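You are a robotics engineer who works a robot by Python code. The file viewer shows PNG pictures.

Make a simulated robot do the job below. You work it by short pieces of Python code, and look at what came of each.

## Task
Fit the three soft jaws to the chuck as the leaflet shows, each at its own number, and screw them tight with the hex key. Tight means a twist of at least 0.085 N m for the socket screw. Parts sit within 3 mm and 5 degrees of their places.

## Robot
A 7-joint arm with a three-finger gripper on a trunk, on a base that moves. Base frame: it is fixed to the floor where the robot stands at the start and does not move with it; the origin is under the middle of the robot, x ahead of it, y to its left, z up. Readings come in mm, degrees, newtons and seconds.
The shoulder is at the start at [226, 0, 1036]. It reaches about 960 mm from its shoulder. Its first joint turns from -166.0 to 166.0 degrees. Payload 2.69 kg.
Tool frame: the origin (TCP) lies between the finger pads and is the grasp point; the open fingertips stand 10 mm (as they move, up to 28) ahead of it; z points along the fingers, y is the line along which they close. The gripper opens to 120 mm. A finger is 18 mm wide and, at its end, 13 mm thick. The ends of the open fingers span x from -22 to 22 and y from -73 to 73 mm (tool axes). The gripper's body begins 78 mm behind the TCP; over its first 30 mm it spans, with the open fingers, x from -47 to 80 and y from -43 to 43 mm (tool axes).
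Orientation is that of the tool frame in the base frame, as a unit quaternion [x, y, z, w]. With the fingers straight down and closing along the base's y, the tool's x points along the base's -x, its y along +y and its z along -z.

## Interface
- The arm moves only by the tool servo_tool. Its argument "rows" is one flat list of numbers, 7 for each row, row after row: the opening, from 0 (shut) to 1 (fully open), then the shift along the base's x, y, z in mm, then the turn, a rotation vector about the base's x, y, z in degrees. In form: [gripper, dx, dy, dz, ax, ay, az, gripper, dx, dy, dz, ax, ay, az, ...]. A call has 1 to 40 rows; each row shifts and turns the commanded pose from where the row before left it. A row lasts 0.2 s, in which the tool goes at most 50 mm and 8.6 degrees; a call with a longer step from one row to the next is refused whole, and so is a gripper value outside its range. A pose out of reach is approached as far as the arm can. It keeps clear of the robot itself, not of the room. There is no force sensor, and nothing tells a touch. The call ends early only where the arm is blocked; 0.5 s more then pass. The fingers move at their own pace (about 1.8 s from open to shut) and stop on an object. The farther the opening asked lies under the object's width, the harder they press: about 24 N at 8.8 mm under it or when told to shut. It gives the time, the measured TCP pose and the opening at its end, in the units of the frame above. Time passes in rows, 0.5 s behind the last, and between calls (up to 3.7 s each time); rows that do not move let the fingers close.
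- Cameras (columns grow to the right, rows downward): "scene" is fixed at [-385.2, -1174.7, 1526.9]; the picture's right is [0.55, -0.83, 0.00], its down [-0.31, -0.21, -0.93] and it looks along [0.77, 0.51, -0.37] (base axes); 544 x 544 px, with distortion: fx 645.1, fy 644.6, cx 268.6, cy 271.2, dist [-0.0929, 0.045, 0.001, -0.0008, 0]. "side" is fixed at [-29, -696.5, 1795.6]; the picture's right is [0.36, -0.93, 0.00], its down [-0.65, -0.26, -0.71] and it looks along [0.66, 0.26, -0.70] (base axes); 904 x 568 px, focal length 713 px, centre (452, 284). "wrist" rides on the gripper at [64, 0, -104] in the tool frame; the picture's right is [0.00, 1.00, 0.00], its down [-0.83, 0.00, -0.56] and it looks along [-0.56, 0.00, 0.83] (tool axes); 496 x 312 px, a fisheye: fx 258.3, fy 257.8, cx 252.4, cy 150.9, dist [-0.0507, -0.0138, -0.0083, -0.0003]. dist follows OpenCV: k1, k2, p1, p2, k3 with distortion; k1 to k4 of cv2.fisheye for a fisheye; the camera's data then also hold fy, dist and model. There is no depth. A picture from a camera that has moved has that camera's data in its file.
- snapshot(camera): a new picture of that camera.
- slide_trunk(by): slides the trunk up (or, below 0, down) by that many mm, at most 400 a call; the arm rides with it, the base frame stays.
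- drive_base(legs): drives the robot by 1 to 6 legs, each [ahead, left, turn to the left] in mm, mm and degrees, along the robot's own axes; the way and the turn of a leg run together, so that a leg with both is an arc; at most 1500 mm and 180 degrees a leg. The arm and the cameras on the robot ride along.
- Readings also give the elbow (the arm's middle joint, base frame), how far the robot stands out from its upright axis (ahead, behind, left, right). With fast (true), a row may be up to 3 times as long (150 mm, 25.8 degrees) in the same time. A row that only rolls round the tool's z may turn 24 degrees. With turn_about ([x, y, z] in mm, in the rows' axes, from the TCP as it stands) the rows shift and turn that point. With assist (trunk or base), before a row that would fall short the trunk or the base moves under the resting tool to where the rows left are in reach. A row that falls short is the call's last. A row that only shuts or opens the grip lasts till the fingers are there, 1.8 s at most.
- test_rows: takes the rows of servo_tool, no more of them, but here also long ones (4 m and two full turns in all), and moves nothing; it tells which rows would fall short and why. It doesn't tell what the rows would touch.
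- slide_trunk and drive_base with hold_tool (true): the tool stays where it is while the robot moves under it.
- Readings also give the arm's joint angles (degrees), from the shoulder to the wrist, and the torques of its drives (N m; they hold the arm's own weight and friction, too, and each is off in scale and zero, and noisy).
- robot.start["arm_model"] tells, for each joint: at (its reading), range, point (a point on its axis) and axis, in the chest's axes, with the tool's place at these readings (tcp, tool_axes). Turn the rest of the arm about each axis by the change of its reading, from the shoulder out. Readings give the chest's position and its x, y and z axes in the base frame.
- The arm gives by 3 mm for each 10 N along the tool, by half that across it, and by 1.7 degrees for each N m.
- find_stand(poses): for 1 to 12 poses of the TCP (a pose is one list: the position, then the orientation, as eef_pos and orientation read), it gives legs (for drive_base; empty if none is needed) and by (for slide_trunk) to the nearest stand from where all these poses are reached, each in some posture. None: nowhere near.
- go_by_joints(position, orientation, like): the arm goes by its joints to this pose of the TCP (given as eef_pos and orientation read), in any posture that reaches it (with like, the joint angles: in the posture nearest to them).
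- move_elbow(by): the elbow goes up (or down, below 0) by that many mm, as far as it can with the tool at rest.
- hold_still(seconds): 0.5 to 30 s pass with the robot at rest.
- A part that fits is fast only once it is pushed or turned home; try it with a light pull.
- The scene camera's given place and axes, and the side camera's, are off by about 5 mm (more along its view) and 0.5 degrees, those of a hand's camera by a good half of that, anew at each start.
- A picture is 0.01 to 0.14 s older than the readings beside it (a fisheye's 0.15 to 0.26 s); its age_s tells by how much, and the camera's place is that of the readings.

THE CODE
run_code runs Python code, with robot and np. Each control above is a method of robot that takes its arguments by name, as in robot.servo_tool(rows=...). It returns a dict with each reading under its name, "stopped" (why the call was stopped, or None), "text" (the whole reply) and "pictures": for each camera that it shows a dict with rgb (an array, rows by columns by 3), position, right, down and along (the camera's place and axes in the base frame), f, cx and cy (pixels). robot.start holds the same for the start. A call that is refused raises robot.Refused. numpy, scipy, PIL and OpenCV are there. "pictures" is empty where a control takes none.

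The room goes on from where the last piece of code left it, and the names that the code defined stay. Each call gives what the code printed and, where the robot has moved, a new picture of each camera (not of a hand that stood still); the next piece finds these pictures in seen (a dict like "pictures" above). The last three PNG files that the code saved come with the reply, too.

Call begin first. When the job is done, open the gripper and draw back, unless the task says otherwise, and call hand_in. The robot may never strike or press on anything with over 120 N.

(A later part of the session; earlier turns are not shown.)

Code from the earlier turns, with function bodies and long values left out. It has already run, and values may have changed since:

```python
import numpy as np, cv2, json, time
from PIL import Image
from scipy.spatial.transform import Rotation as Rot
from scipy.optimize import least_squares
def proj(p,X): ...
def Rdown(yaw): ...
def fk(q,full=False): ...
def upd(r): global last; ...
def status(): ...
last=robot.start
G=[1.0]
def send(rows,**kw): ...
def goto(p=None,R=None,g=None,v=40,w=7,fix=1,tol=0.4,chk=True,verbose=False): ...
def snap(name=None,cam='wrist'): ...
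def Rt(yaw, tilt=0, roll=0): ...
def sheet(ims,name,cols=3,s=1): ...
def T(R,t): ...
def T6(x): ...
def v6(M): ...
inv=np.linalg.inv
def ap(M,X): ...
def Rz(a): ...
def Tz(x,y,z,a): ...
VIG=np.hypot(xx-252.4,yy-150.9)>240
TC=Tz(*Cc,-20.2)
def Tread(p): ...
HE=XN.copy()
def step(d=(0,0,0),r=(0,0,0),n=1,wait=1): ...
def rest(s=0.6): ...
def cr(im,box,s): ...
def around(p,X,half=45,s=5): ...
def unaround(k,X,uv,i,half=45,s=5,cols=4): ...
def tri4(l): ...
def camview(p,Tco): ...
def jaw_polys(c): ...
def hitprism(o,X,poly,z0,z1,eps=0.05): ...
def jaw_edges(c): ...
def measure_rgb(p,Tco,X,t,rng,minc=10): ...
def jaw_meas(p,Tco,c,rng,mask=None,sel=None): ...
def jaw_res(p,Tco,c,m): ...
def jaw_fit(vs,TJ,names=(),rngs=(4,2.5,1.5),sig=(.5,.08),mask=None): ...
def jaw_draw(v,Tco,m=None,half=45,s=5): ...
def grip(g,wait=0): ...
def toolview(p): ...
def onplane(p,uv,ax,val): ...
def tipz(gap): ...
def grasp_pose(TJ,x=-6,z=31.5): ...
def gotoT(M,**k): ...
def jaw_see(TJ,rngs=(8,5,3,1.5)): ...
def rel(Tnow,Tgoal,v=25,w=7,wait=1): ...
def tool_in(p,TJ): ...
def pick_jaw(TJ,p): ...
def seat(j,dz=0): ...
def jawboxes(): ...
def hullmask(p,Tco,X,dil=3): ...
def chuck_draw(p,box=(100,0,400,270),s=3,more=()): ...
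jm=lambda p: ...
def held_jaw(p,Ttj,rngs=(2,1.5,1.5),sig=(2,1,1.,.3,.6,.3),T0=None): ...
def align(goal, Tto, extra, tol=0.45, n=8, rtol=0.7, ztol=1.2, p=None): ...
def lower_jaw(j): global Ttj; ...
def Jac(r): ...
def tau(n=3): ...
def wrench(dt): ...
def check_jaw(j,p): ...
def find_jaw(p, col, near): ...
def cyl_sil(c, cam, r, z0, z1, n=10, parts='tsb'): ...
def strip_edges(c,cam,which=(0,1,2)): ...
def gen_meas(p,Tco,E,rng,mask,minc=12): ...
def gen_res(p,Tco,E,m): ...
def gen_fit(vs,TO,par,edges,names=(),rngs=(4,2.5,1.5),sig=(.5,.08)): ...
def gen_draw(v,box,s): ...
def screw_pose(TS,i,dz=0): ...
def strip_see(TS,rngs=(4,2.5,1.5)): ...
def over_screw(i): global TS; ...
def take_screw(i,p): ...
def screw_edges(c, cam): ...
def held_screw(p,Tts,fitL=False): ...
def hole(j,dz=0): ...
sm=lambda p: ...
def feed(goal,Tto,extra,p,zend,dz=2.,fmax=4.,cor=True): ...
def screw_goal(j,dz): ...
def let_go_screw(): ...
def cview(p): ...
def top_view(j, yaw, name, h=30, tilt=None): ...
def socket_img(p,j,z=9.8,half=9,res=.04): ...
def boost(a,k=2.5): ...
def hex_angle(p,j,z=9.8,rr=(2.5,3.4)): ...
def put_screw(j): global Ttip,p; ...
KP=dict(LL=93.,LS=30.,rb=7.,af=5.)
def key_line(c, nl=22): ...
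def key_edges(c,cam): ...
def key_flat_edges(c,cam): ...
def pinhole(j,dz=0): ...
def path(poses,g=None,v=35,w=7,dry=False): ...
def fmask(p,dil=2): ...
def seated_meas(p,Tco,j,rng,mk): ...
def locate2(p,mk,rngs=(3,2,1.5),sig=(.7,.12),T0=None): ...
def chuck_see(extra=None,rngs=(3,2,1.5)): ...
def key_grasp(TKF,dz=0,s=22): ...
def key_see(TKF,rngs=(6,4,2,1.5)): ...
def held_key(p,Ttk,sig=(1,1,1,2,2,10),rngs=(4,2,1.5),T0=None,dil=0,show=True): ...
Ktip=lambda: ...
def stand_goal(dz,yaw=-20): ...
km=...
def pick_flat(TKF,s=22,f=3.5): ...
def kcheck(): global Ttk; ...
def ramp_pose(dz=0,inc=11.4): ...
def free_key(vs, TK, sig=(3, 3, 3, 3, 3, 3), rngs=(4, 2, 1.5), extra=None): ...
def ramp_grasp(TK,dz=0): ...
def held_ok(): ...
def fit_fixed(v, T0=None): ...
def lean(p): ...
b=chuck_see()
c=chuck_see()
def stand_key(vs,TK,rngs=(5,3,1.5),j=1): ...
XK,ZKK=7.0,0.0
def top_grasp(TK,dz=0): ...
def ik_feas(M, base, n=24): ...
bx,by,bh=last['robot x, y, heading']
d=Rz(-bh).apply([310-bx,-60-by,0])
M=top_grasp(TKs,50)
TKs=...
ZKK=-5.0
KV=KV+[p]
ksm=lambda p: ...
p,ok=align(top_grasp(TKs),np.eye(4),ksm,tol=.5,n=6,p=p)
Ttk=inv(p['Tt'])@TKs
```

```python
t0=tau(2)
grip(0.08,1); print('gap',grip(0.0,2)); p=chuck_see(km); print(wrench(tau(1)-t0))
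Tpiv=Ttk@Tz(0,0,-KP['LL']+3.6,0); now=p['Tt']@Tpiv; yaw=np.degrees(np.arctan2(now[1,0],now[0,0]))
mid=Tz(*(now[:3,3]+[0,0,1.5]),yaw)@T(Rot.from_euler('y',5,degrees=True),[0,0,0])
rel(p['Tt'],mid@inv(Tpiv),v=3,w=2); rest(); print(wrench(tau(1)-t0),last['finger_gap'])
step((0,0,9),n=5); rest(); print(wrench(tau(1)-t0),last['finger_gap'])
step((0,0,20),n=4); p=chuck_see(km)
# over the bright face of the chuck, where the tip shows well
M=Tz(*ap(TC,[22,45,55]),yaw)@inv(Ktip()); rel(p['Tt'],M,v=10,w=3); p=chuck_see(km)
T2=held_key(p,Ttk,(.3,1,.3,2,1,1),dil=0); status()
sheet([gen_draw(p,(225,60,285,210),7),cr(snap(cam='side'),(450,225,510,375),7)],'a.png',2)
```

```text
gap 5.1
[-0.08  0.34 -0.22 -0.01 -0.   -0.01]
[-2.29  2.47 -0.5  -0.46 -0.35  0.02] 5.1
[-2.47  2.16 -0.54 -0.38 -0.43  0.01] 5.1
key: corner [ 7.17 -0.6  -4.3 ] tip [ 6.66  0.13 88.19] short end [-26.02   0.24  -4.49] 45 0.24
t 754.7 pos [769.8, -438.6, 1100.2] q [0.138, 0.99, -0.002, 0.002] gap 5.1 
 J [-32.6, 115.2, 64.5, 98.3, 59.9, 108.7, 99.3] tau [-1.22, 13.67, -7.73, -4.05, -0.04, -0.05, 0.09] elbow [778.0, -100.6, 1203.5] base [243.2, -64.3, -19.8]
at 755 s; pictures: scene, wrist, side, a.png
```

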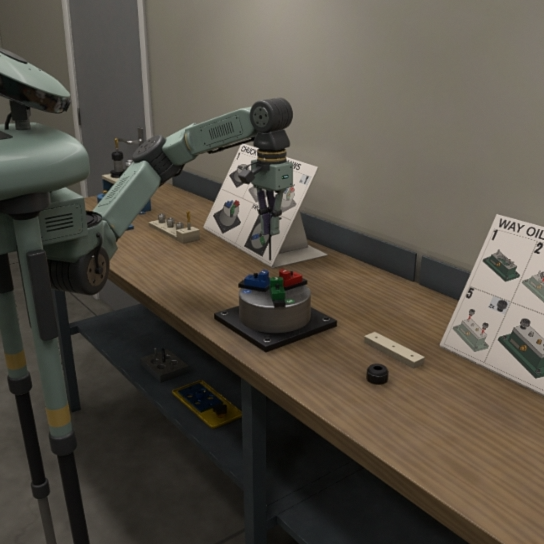

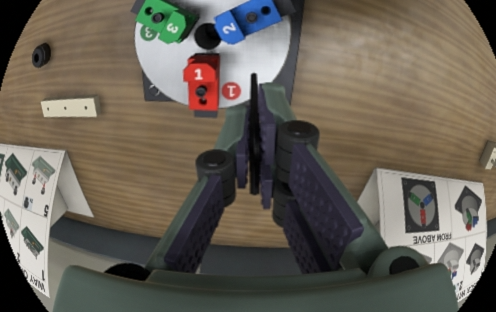

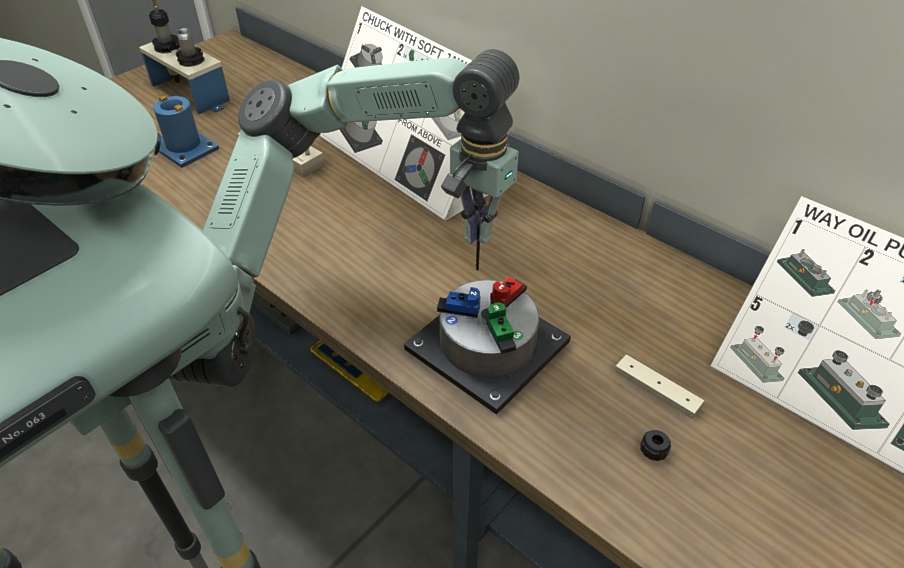

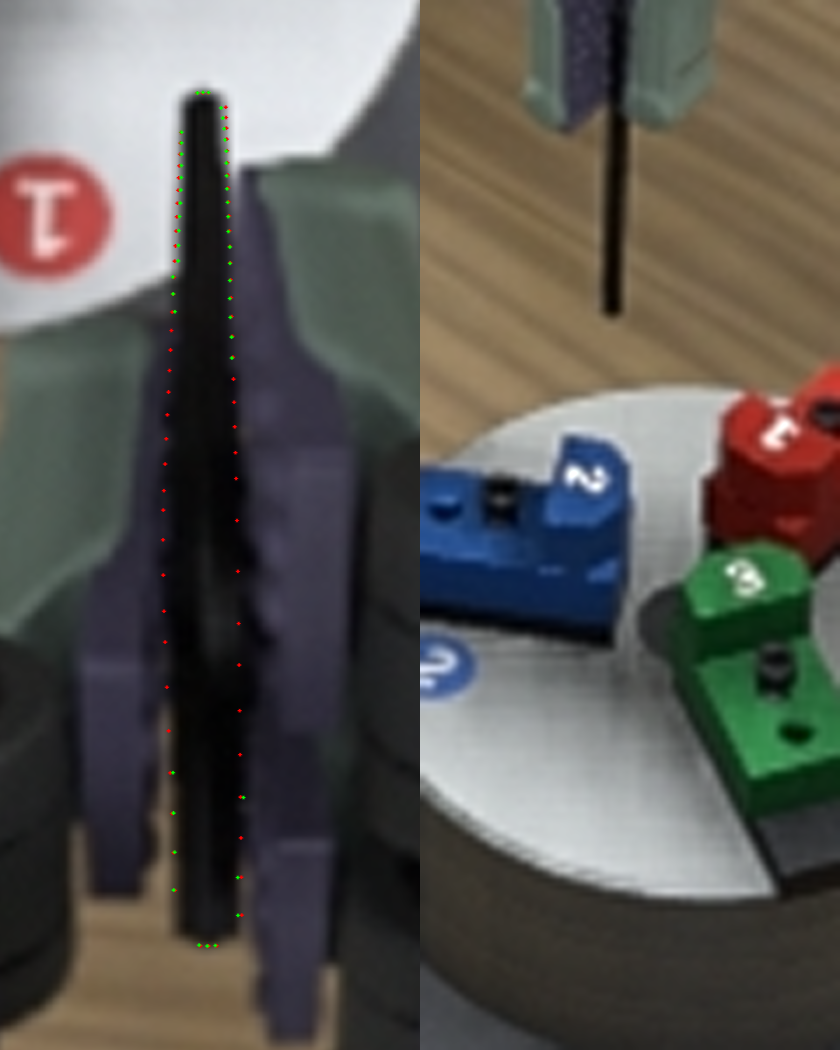

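```python
YAW=[float(np.degrees(np.arctan2(*(p['Tt']@Ktip())[[1,0],0])))]
def roll_rows(da,step_=12,dz=0.,shift=(0,0,0),Rnow=None):
    # turn about the key's upright axis by da degrees (base z)
    n=int(np.ceil(abs(da)/step_)) or 1; off=(Rnow if Rnow is not None else Rdown(YAW[0]).as_matrix())@np.r_[Ktip()[:2,3],0]; rows=[]
    for i in range(n):
        o2=Rz(da/n).apply(off); rows.append([G[0],*((off-o2)+(np.array(shift)+[0,0,dz])/n),0,0,da/n]); off=o2
    return rows
def roll(da,step_=12,dz=0.,shift=(0,0,0),wait=1):
    r=send(roll_rows(da,step_,dz,shift)+[[G[0],0,0,0,0,0,0]]*wait); YAW[0]+=da; return not r['stopped']
CALV=[]
for y in [-72,-27,18,63,108,153,198,243]:
    if not roll(y-YAW[0]): break
    q=chuck_see(km); q['sv']=snap(cam='side'); q['tau']=tau(2); CALV.append(q)
    print(y,ap(inv(TC),(q['Tt']@Ktip())[:3,3]),q['q'],q['tau'],last['joint angles'][6])
sheet([cr(q['sv'],(458,225,498,280),6) for q in CALV],'a.png',8)
```

```text
-72 [21.15 45.11 54.83] (158, 153, 0.208) [-1.29 14.52 -7.78 -3.31 -0.02 -0.08  0.07] 151.3
-27 [21.58 45.76 54.56] (131, 217, 0.191) [-1.42 13.54 -7.72 -4.27 -0.01 -0.07  0.08] 111.2
18 [21.19 45.39 54.92] (130, 105, 0.2) [-1.36 13.18 -7.7  -4.54 -0.04 -0.07  0.08] 67.5
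63 [21.13 46.5  54.84] (130, 110, 0.191) [-1.31 12.9  -7.68 -4.69 -0.03 -0.08  0.08] 22.7
108 [20.15 46.33 54.34] (135, 147, 0.221) [-1.28 12.98 -7.6  -4.61 -0.02 -0.1   0.08] -24.0
153 [20.85 45.86 53.88] (163, 128, 0.192) [-1.31 12.77 -7.6  -4.87  0.   -0.09  0.08] -68.2
198 [20.36 45.24 54.82] (142, 124, 0.205) [-1.33 12.96 -7.64 -4.64  0.   -0.08  0.07] -114.3
243 [20.6  44.83 54.76] (157, 114, 0.184) [-1.33 12.86 -7.6  -4.84 -0.01 -0.1   0.08] -157.8
at 778 s; pictures: scene, wrist, side, a.png
```

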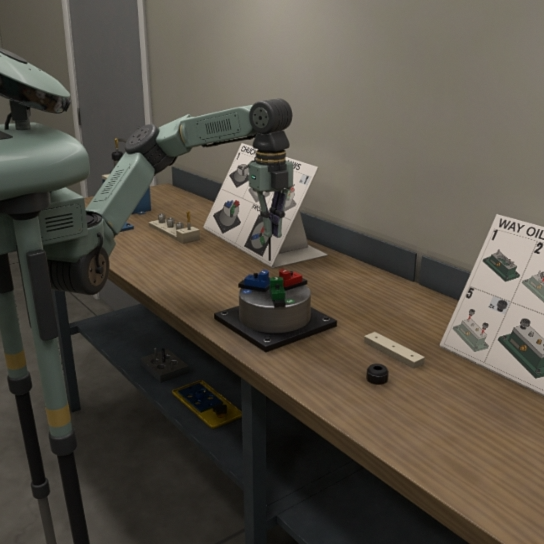

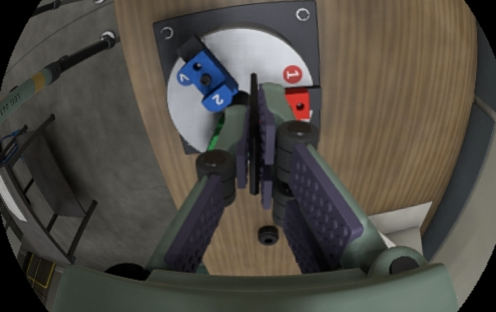

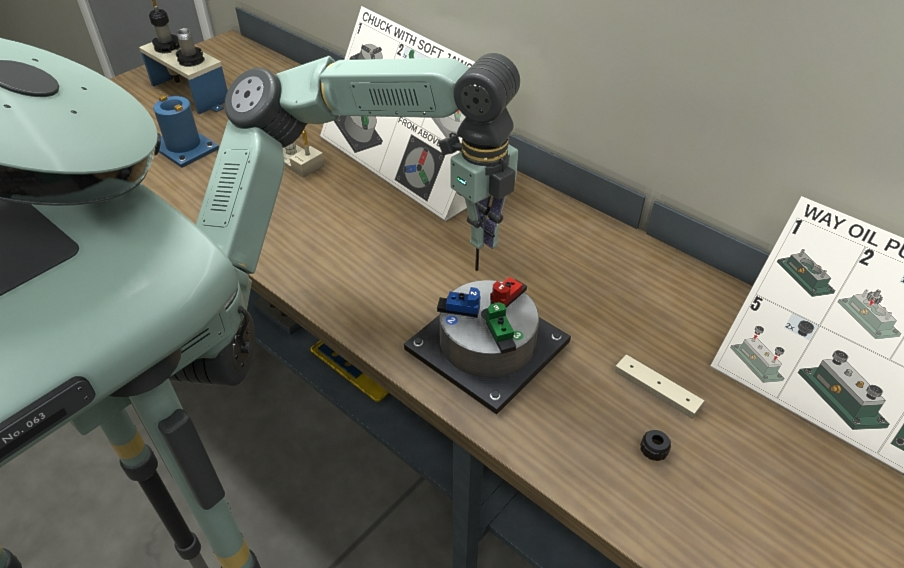

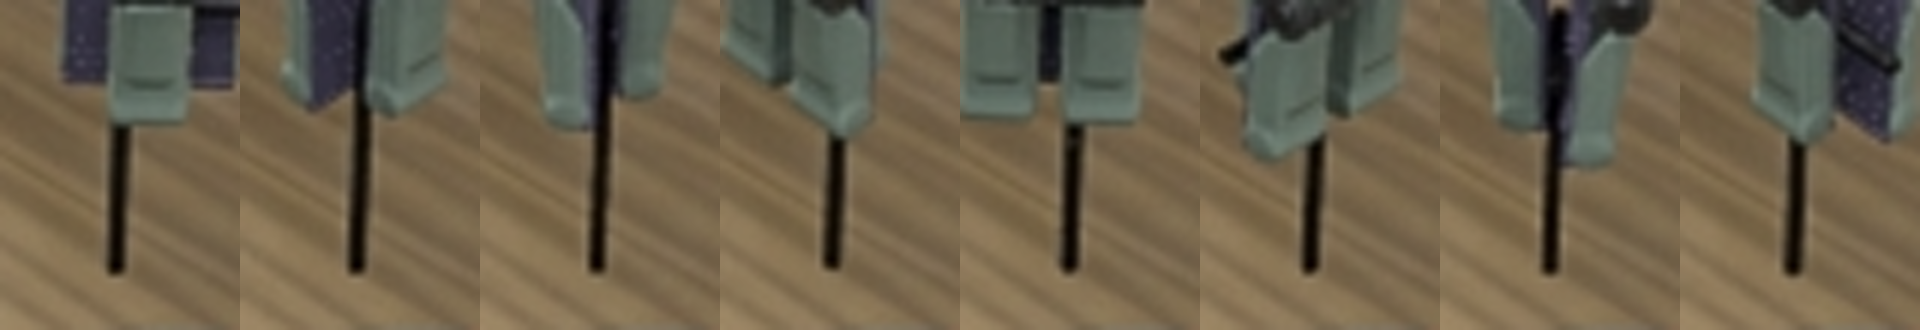

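```python
def side_line(sv,u0,rows):
    g=sv['rgb'].astype(float).mean(2); out=[]
    for r in rows:
        xs=np.arange(int(u0)-6,int(u0)+7); v=g[r,xs]; bg=np.polyval(np.polyfit(xs[[0,1,2,-3,-2,-1]],v[[0,1,2,-3,-2,-1]],1),xs)
        d=np.clip(1-v/bg-.15,0,None); out.append((xs*d).sum()/d.sum())
    return np.array(out)
rows=np.arange(255,267); obs=[side_line(q['sv'],477,rows) for q in CALV]
def f(x):
    R=[]
    for q,o in zip(CALV,obs):
        uv=proj(q['sv'],ap(q['Tt'],[[x[0]+x[2]*-30,x[1]+x[3]*-30,58],[x[0],x[1],88]]))+[x[4],0]
        R.append(uv[0,0]+(rows-uv[0,1])*(uv[1,0]-uv[0,0])/(uv[1,1]-uv[0,1])-o)
    return np.r_[np.concatenate(R),(x[0]-x[2]*92-7.2)*1,(x[1]-x[3]*92-0)*1]
s=least_squares(f,[7,0,0,0,0]); print(s.x.round(3),s.fun[:-2].reshape(8,-1).mean(1),s.fun.std())
for q in CALV[::2]: held_key(q,Ttk,(.3,.3,.3,2,1,.3),dil=0)
```

```text
[ 7.02 -0.15 -0.   -0.   -4.95] [-0.02 -0.01  0.05  0.04 -0.11  0.    0.15 -0.1 ] 0.11299012412936128
key: corner [ 7.12 -0.45 -4.3 ] tip [ 6.67  0.06 88.19] short end [-26.07   0.11  -4.47] 46 0.29
key: corner [ 7.13 -0.38 -4.33] tip [ 6.65 -0.05 88.17] short end [-26.07   0.11  -4.5 ] 43 0.3
key: corner [ 7.16  0.02 -4.29] tip [ 6.66  0.02 88.21] short end [-26.04  -0.02  -4.47] 45 0.26
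key: corner [ 7.12 -0.27 -4.38] tip [ 6.73 -0.1  88.11] short end [-26.08   0.01  -4.53] 40 0.35
at 778 s; pictures: none, as the robot has not moved
```

```python
Ttk=T(Rdown(0).inv(),[7.1,-0.08,-4.4]); Ttk=Ttk@T6([0.08,-0.0,0,0,0,0]); print(Ktip())
HEAD=9.85
def sock(j,yaw,dz=0): return Tz(*hole(j,HEAD+dz)[:3,3],yaw)
def tip_state(p,j):
    M=p['Tt']@Ktip(); return M[:3,3]-hole(j,HEAD)[:3,3],float(np.degrees(np.arctan2(M[1,0],M[0,0]))),np.degrees(M[:2,2])
def over_socket(j,yaw,dz=3.,tol=.5):
    p=chuck_see(km); d,y,_=tip_state(p,j); YAW[0]+=(y-YAW[0]+180)%360-180
    if abs(yaw-YAW[0])>3: roll(yaw-YAW[0],15); p=chuck_see(km); d,y,_=tip_state(p,j)
    if np.hypot(d[0],d[1])>4:
        assert d[2]>10
        step([-d[0],-d[1],0],n=int(np.hypot(d[0],d[1])//12+1)); p=chuck_see(km)
        rel(p['Tt'],sock(j,yaw,dz+5)@inv(Ktip()),v=8); p=None
    p,ok=align(sock(j,yaw,dz),Ktip(),km,tol=tol,n=8,rtol=.55,p=p); YAW[0]=yaw
    return p
def sink(j,p,t0,fmax=2.5,zmin=-7,dz=1.):
    d,_,_=tip_state(p,j); zc=d[2]
    while zc>zmin:
        step((0,0,-dz)); zc-=dz; p=chuck_see(km); w=wrench(tau(1)-t0); d,y,tl=tip_state(p,j)
        print('cmd z %.1f'%zc,'tip',d,'yaw %.1f'%y,'tilt',tl,'F',w[:3],'j7 %.2f'%last['joint torques'][6])
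        if w[2]>fmax: break
    return p,w
p=over_socket(0,251.5); status()
t0=tau(3)
p,w=sink(0,p,t0)
sheet([cr(p,(224,45,284,105),10),cr(snap(cam='side'),(482,255,542,315),10)],'a.png',2)
```

```text
[[-1.    0.    0.    7.02]
 [ 0.    1.    0.   -0.08]
 [ 0.    0.   -1.   88.1 ]
 [ 0.    0.    0.    1.  ]]
  e [-0.92  0.21  4.99  0.02  0.14 -0.28] (147, 223, 0.253)
  e [-0.06 -0.42 -0.2   0.02  0.17 -0.28] (150, 222, 0.256)
t 783.9 pos [766.0, -494.3, 1083.1] q [0.813, 0.582, 0.001, 0.0] gap 5.1 
 J [-26.1, 122.5, 76.2, 92.6, 56.4, 100.2, -164.6] tau [-1.25, 13.9, -7.77, -4.86, 0.01, -0.07, 0.08] elbow [758.4, -142.4, 1237.2] base [243.2, -64.3, -19.8]
cmd z 1.8 tip [-0.37  0.19  1.83] yaw -108.8 tilt [-0.05 -0.17] F [-0.01  0.19  0.14] j7 0.07
cmd z 0.8 tip [-0.36  0.17  0.69] yaw -108.8 tilt [-0.04 -0.2 ] F [-0.02 -0.1   0.13] j7 0.07
cmd z -0.2 tip [0.31 0.65 0.04] yaw -108.8 tilt [-0.06 -0.13] F [ 0.19 -0.14  0.09] j7 0.07
cmd z -1.2 tip [ 0.57 -0.24 -0.68] yaw -108.8 tilt [ 0.02 -0.15] F [-0.56 -0.07  0.78] j7 0.07
cmd z -2.2 tip [ 0.41 -0.24 -1.8 ] yaw -108.8 tilt [ 0.05 -0.16] F [-0.48  0.06 -0.01] j7 0.06
cmd z -3.2 tip [ 0.44 -0.24 -1.77] yaw -108.8 tilt [ 0.02 -0.17] F [-0.04 -0.8   0.21] j7 0.08
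cmd z -4.2 tip [ 0.73  0.04 -2.62] yaw -108.8 tilt [ 0.17 -0.1 ] F [-1.13 -1.    0.36] j7 0.07
cmd z -5.2 tip [ 0.71  0.12 -3.33] yaw -108.8 tilt [ 0.   -0.13] F [-0.61 -0.74  2.76] j7 0.08
at 799 s; pictures: scene, wrist, side, a.png
```

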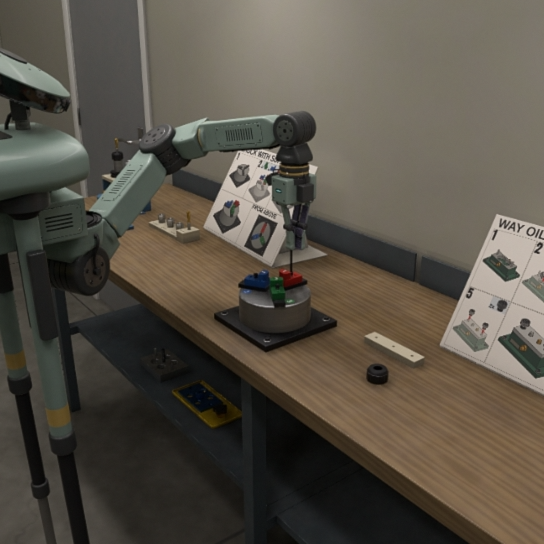

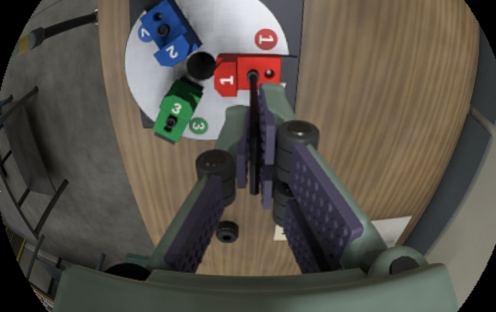

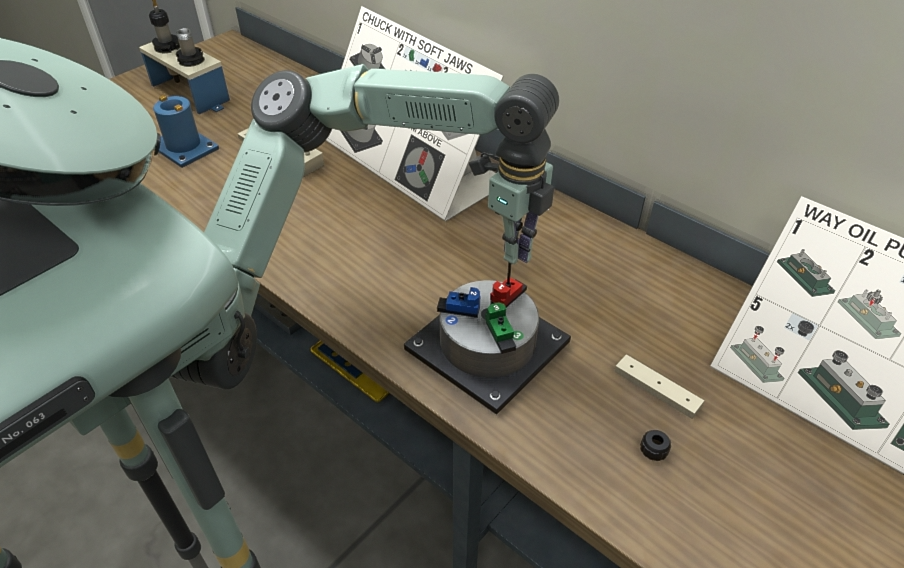

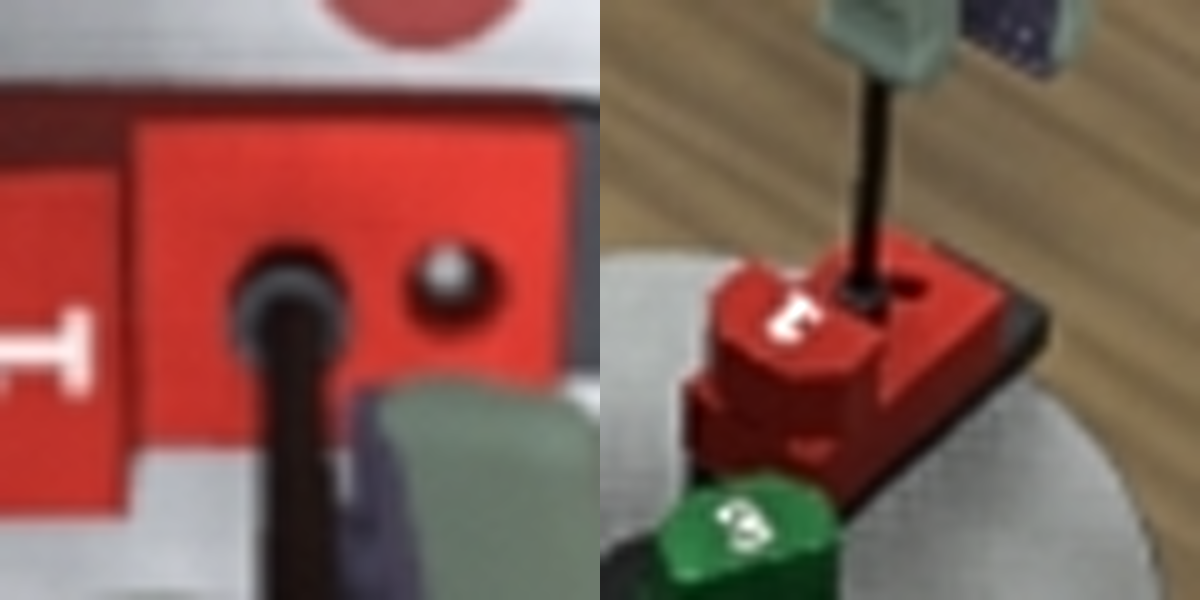

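```python
ZC=[-5.2]; J70=0.075; TURN={0:0.,1:0.,2:0.}
def j7(n=2): return float(np.mean([upd(robot.hold_still(seconds=.5))['joint torques'][6] for _ in range(n)]))-J70
def turn(j,total,da=15,tstop=.06,press=1.8,quiet=False):
    global p
    done=0; log=[]
    while done<total-1e-6:
        d,y,tl=tip_state(p,j)
        if last['joint angles'][6]+da>166: print('wrist at its end'); break
        dz=float(np.clip(d[2]-press-ZC[0],-.6,.6)); dz=dz if abs(dz)>.25 else 0.
        sh=np.r_[-.4*d[:2],0] if np.hypot(d[0],d[1])>.6 else np.zeros(3)
        if not roll(-da,7.6,dz,sh): return 'stopped'
        ZC[0]+=dz; done+=da; TURN[j]+=da; p=chuck_see(km,(2.5,1.5)); tq=j7(2); d,y,tl=tip_state(p,j)
        log.append((TURN[j],d[2],tq,np.hypot(d[0],d[1])))
        if not quiet or abs(tq)>.03: print('turned %4.0f yaw %.1f'%(TURN[j],y),'tip',d,'cmd z %.1f'%ZC[0],'torque %.3f'%tq,'j5,6',last['joint torques'][4:6],'gap',last['finger_gap'])
        if abs(tq)>tstop or last['finger_gap']>6.2 or last['finger_gap']<4: return 'torque'
    if quiet: print('turned',TURN[j],'z',[round(float(l[1]),1) for l in log],'torque',[round(l[2]*1000) for l in log],'max off %.1f'%max(l[3] for l in log))
    return 'done'
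print(turn(0,120))
sheet([cr(p,(224,45,284,105),10),cr(snap(cam='side'),(482,255,542,315),10)],'a.png',2)
```

```text
turned   15 yaw -123.6 tip [ 0.56  0.28 -3.49] cmd z -5.2 torque 0.010 j5,6 [0.08, -0.07] gap 5.1
turned   30 yaw -138.8 tip [ 0.32 -0.25 -3.7 ] cmd z -5.2 torque 0.025 j5,6 [-0.01, -0.12] gap 5.1
turned   45 yaw -153.6 tip [ 0.1   0.04 -3.8 ] cmd z -5.5 torque -0.010 j5,6 [-0.01, -0.14] gap 5.1
turned   60 yaw -168.6 tip [-0.18 -0.04 -3.99] cmd z -5.5 torque 0.020 j5,6 [-0.2, 0.01] gap 5.1
turned   75 yaw 176.2 tip [-1.45  0.14 -4.21] cmd z -5.8 torque 0.005 j5,6 [-0.04, -0.06] gap 5.1
turned   90 yaw 161.4 tip [-0.97  0.07 -4.18] cmd z -5.8 torque 0.010 j5,6 [0.2, -0.07] gap 5.1
turned  105 yaw 146.6 tip [-0.41  0.28 -4.54] cmd z -5.8 torque -0.005 j5,6 [-0.09, 0.0] gap 5.1
turned  120 yaw 131.3 tip [-0.2   0.38 -4.52] cmd z -6.3 torque 0.015 j5,6 [0.04, -0.1] gap 5.1
done
at 818 s; pictures: scene, wrist, side, a.png
```

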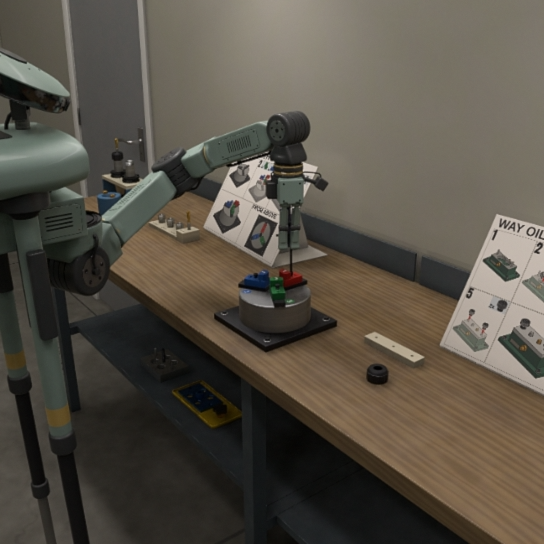

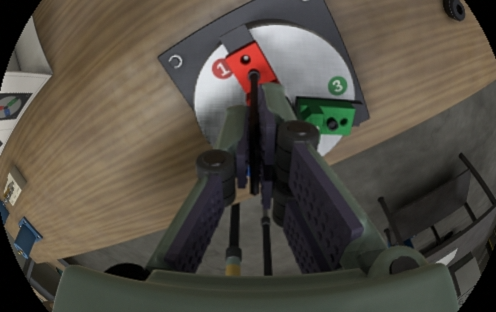

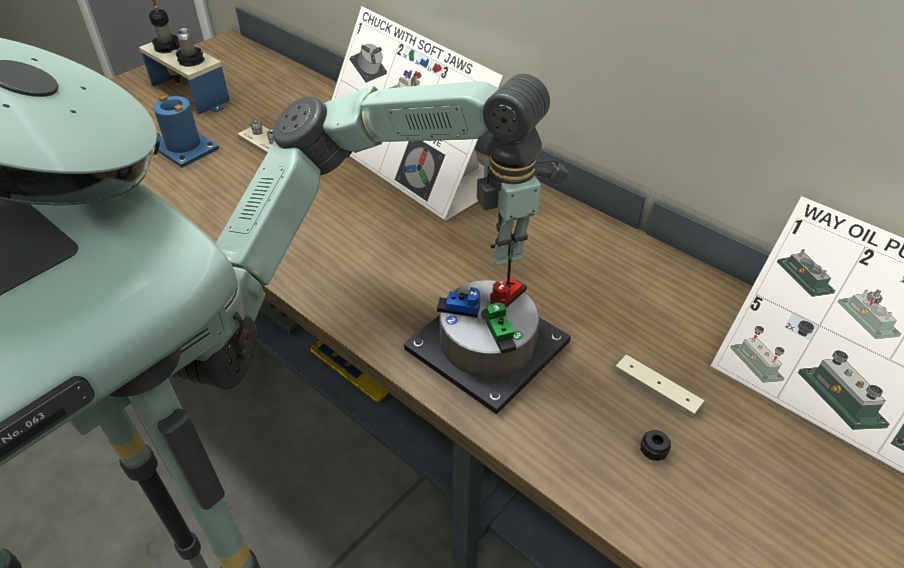

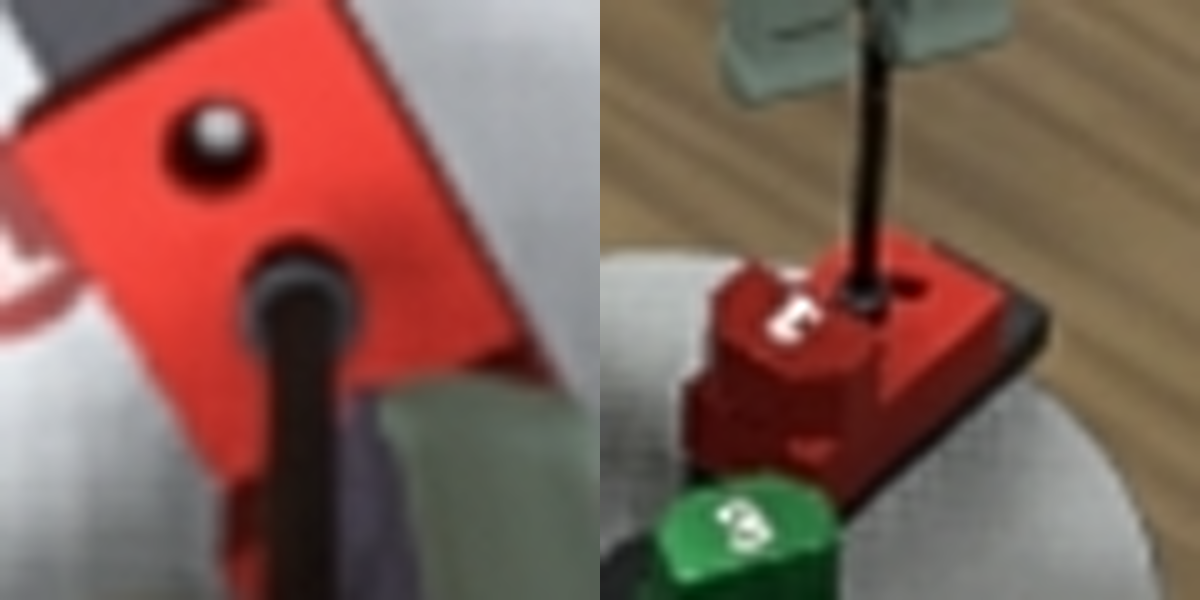

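```python
print(turn(0,180,10)); print(last['joint angles'])
```

```text
turned  130 yaw 121.3 tip [-0.39  0.43 -4.63] cmd z -6.3 torque 0.010 j5,6 [-0.04, -0.17] gap 5.1
turned  140 yaw 111.3 tip [-0.53  0.56 -4.63] cmd z -6.3 torque 0.015 j5,6 [-0.03, -0.22] gap 5.1
turned  150 yaw 101.2 tip [-0.09  0.03 -4.62] cmd z -6.3 torque 0.015 j5,6 [-0.15, -0.06] gap 5.1
turned  160 yaw 91.2 tip [ 0.2   0.06 -4.64] cmd z -6.3 torque 0.000 j5,6 [0.24, 0.08] gap 5.1
turned  170 yaw 81.2 tip [-0.01  0.24 -4.54] cmd z -6.3 torque 0.005 j5,6 [-0.09, 0.1] gap 5.1
turned  180 yaw 71.1 tip [ 0.42  0.18 -4.56] cmd z -6.3 torque 0.025 j5,6 [0.15, 0.09] gap 5.1
turned  190 yaw 61.1 tip [ 0.3   0.41 -4.55] cmd z -6.3 torque 0.000 j5,6 [0.01, 0.07] gap 5.1
turned  200 yaw 51.2 tip [ 0.48  0.09 -4.37] cmd z -6.3 torque 0.010 j5,6 [0.03, -0.19] gap 5.1
turned  210 yaw 41.1 tip [ 0.39  0.05 -4.28] cmd z -6.3 torque 0.020 j5,6 [0.08, -0.19] gap 5.1
turned  220 yaw 31.2 tip [ 0.35  0.08 -4.4 ] cmd z -6.1 torque 0.005 j5,6 [-0.06, -0.09] gap 5.1
turned  230 yaw 21.4 tip [ 1.05  0.36 -4.41] cmd z -6.1 torque -0.010 j5,6 [0.16, -0.1] gap 5.1
turned  240 yaw 11.1 tip [ 0.28  0.25 -4.53] cmd z -6.1 torque 0.015 j5,6 [-0.22, -0.1] gap 5.1
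turned  250 yaw 1.3 tip [ 0.43  0.17 -4.49] cmd z -6.1 torque 0.010 j5,6 [-0.08, 0.04] gap 5.1
turned  260 yaw -8.8 tip [ 0.46 -0.   -4.7 ] cmd z -6.1 torque 0.010 j5,6 [-0.12, -0.01] gap 5.1
turned  270 yaw -18.6 tip [ 0.1  -0.07 -4.65] cmd z -6.5 torque -0.005 j5,6 [-0.18, -0.09] gap 5.1
turned  280 yaw -28.9 tip [ 0.01 -0.13 -4.68] cmd z -6.5 torque -0.020 j5,6 [-0.06, -0.09] gap 5.1
turned  290 yaw -38.6 tip [ 0.25  0.25 -4.66] cmd z -6.5 torque 0.020 j5,6 [0.01, 0.18] gap 5.1
turned  300 yaw -48.7 tip [ 0.    0.04 -4.79] cmd z -6.5 torque 0.005 j5,6 [0.05, -0.03] gap 5.1
done
[-23.0, 111.8, 68.7, 92.6, 65.8, 108.7, 131.0]
at 861 s; pictures: scene, wrist, side
```

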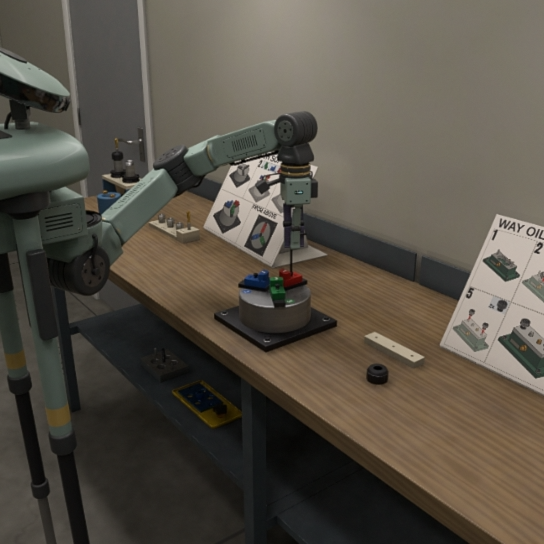

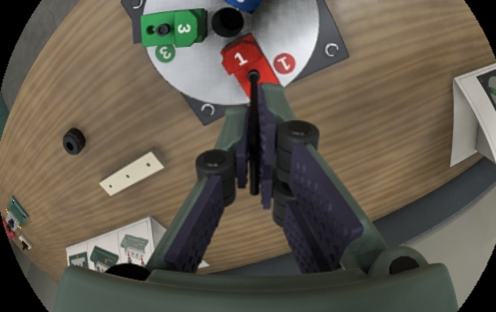

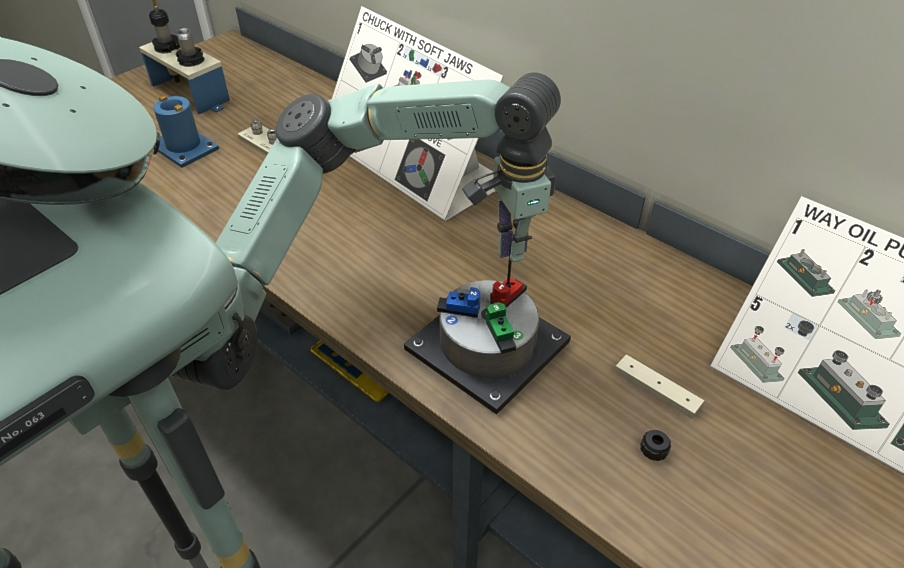

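```python
def lift_out(h=12):
    global p
    step((0,0,2)); roll(1.5); step((0,0,5),n=4); step((0,0,h-7),n=2); p=chuck_see(km)
def insert(j,yaw,zhead):
    # zhead: where the head's top is expected, relative to its first height
    global p
    p=over_socket(j,yaw,zhead+2.5,.6); t0=tau(2)
    d,_,_=tip_state(p,j); zc=d[2]; out=[]
    while zc>zhead-7.5:
        step((0,0,-1)); zc-=1; p=chuck_see(km,(2.5,1.5)); w=wrench(tau(1)-t0); d,y,tl=tip_state(p,j); out.append((round(float(d[2]),1),round(float(w[2]),1)))
        if w[2]>2.5: break
    ZC[0]=zc; print('insert (z,F):',out,'tip',d,'F',w[:3]); return d[2]
lift_out()
T2=held_key(p,Ttk,(.3,.3,.3,2,1,.3),dil=0)
z=insert(0,253,-0.9)
```

```text
key: corner [ 6.98 -0.16 -4.28] tip [ 6.63  0.22 88.21] short end [-26.22   0.12  -4.41] 46 0.27
  e [ 1.35  0.96  4.38 -0.04  0.18 -0.27] (151, 213, 0.268)
  e [-0.42  0.12 -0.27 -0.07  0.16 -0.34] (150, 221, 0.255)
insert (z,F): [(0.3, -0.1), (-0.3, 0.4), (-1.3, 0.4), (-2.0, 1.4), (-3.1, 0.3), (-4.2, 0.2), (-4.7, 1.7), (-4.6, 5.0)] tip [ 0.04  0.63 -4.62] F [ 0.96 -0.56  5.01]
at 886 s; pictures: scene, wrist, side
```

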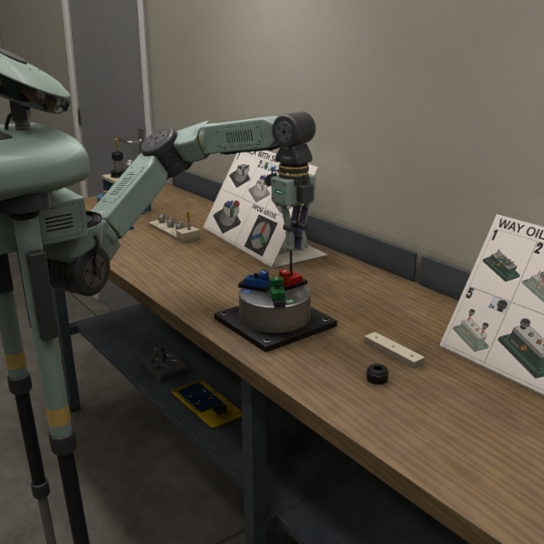

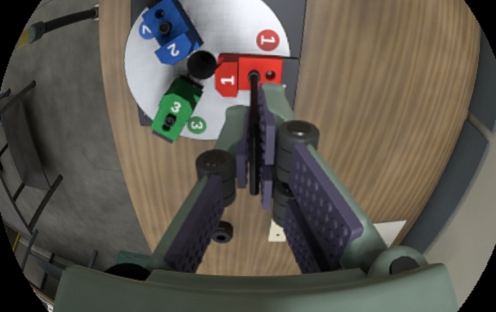

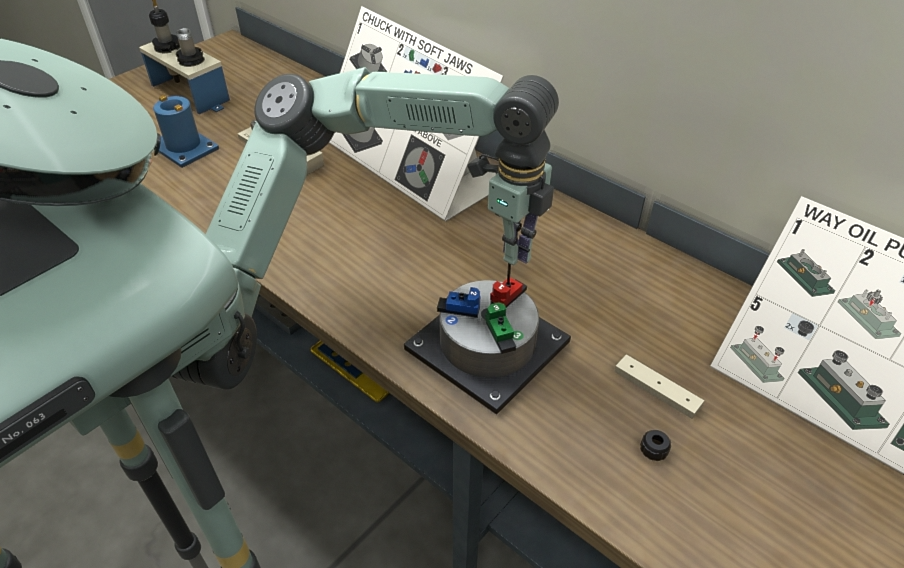

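```python
r_=turn(0,300,15,.05,quiet=True); print(r_)
if r_=='done':
    lift_out(); z=insert(0,254.5,-2.3)
```

```text
turned 600.0 z [-4.8, -4.9, -5.0, -5.1, -5.4, -5.4, -5.6, -5.8, -5.8, -5.8, -5.8, -5.8, -5.7, -5.5, -5.6, -5.8, -5.8, -5.8, -5.8, -5.9] torque [0, -5, -10, -10, -10, 0, -10, 5, -15, 5, -10, 10, -10, -5, 10, 10, -5, 0, 10, 10] max off 1.4
done
  e [ 0.16  0.49  3.85  0.03  0.04 -0.07] (147, 206, 0.272)
  e [ 0.09 -0.47 -0.33 -0.01  0.02 -0.11] (151, 211, 0.254)
insert (z,F): [(-1.1, 0.0), (-2.3, -0.4), (-2.3, 0.1), (-3.1, 0.7), (-5.6, -0.4), (-5.4, 0.0), (-6.0, 1.5), (-6.0, 2.7)] tip [-0.26 -0.28 -5.96] F [ 0.44 -0.26  2.74]
at 958 s; pictures: scene, wrist, side
```

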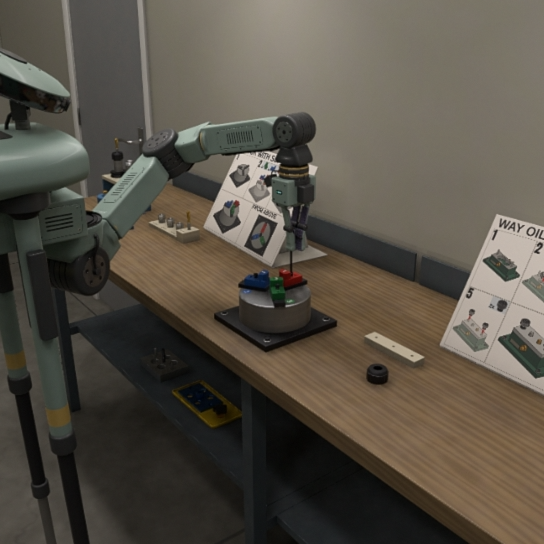

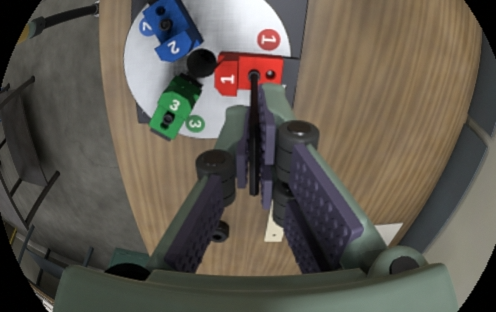

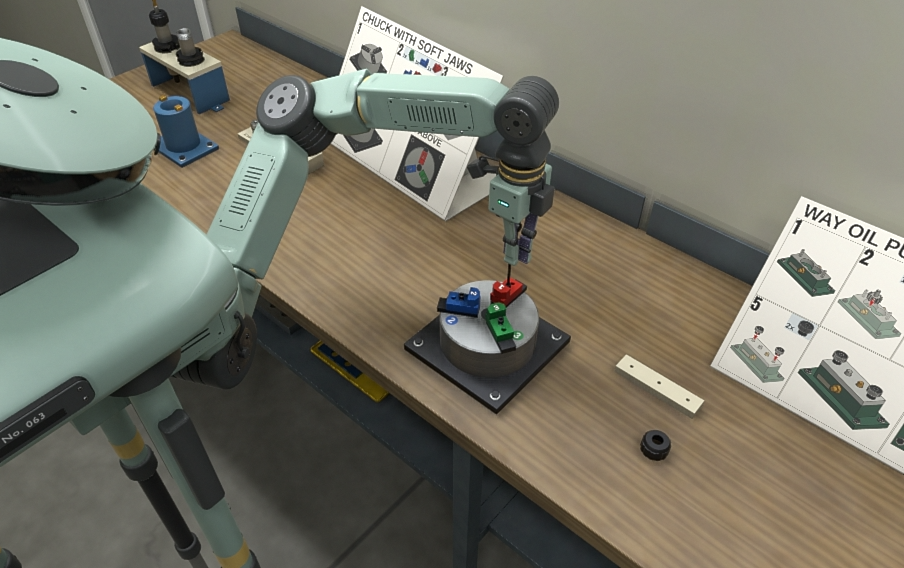

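```python
r_=turn(0,300,7.5,.045,quiet=True); print(r_,last['joint angles'])
```

```text
turned 900.0 z [-5.9, -5.9, -6.0, -6.1, -6.1, -6.2, -6.3, -6.3, -6.4, -6.4, -6.6, -6.5, -6.7, -6.7, -6.9, -6.9, -7.0, -7.0, -7.0, -7.0, -7.0, -7.0, -6.9, -6.9, -7.0, -6.8, -6.7, -6.6, -6.7, -6.7, -6.8, -6.9, -6.9, -6.9, -6.8, -6.9, -6.9, -7.0, -7.0, -7.0] torque [0, -5, 5, -10, 25, 5, 5, 0, 0, 5, 5, 0, -15, 10, 5, 5, 0, 5, -20, 10, 0, -15, 10, -5, -10, 0, 0, -10, 0, -5, 10, 10, 15, -5, 0, 5, 10, 0, 0, -5] max off 1.0
done [-22.6, 110.6, 67.7, 93.1, 67.0, 109.6, 127.1]
at 1044 s; pictures: scene, wrist, side
```

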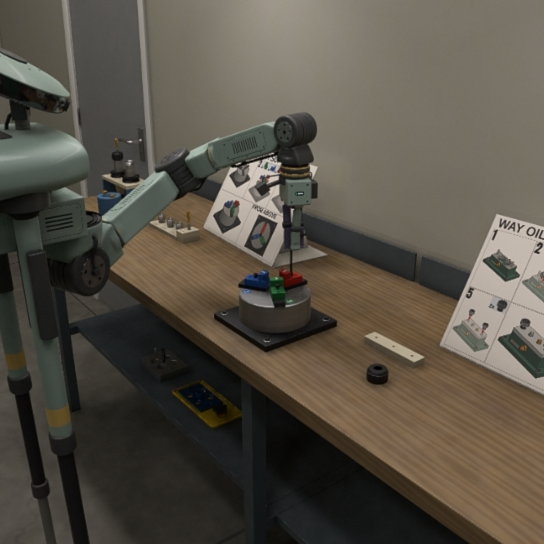

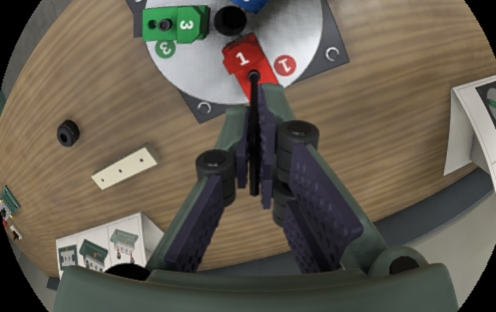

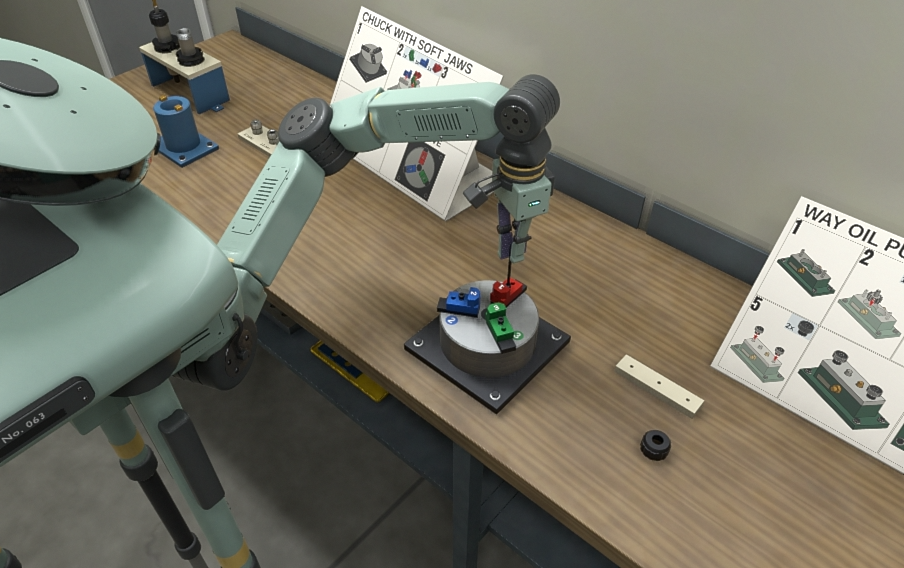

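```python
r_=turn(0,30,7.5,.045,quiet=True); print(r_,YAW)
if r_=='done':
    y=YAW[0]+301.5; lift_out(); z=insert(0,y,-3.9)
    if z<-6.5:
        r_=turn(0,300,7.5,.045,quiet=True); print(r_,last['joint angles'])
sheet([cr(p,(224,45,284,105),10),cr(snap(cam='side'),(482,255,542,315),10)],'a.png',2)
```

```text
turned 930.0 z [-7.1, -7.2, -7.3, -7.2] torque [15, 5, 0, -5] max off 0.8
done [-75.5]
  e [ 0.61 -0.31  4.47 -0.1  -0.08 -0.  ] (148, 179, 0.191)
  e [ 0.88  0.73  0.39 -0.07 -0.08 -0.03] (151, 187, 0.207)
  e [ 0.68 -0.28  0.35 -0.09 -0.07 -0.03] (152, 182, 0.191)
  e [-0.36 -0.09  0.29 -0.08 -0.1  -0.02] (153, 181, 0.203)
insert (z,F): [(-2.3, -0.1), (-3.3, -0.0), (-3.6, 1.9), (-3.6, 2.0), (-3.6, 4.3)] tip [ 0.11  0.35 -3.59] F [-0.11  0.03  4.35]
at 1075 s; pictures: scene, wrist, side, a.png
```

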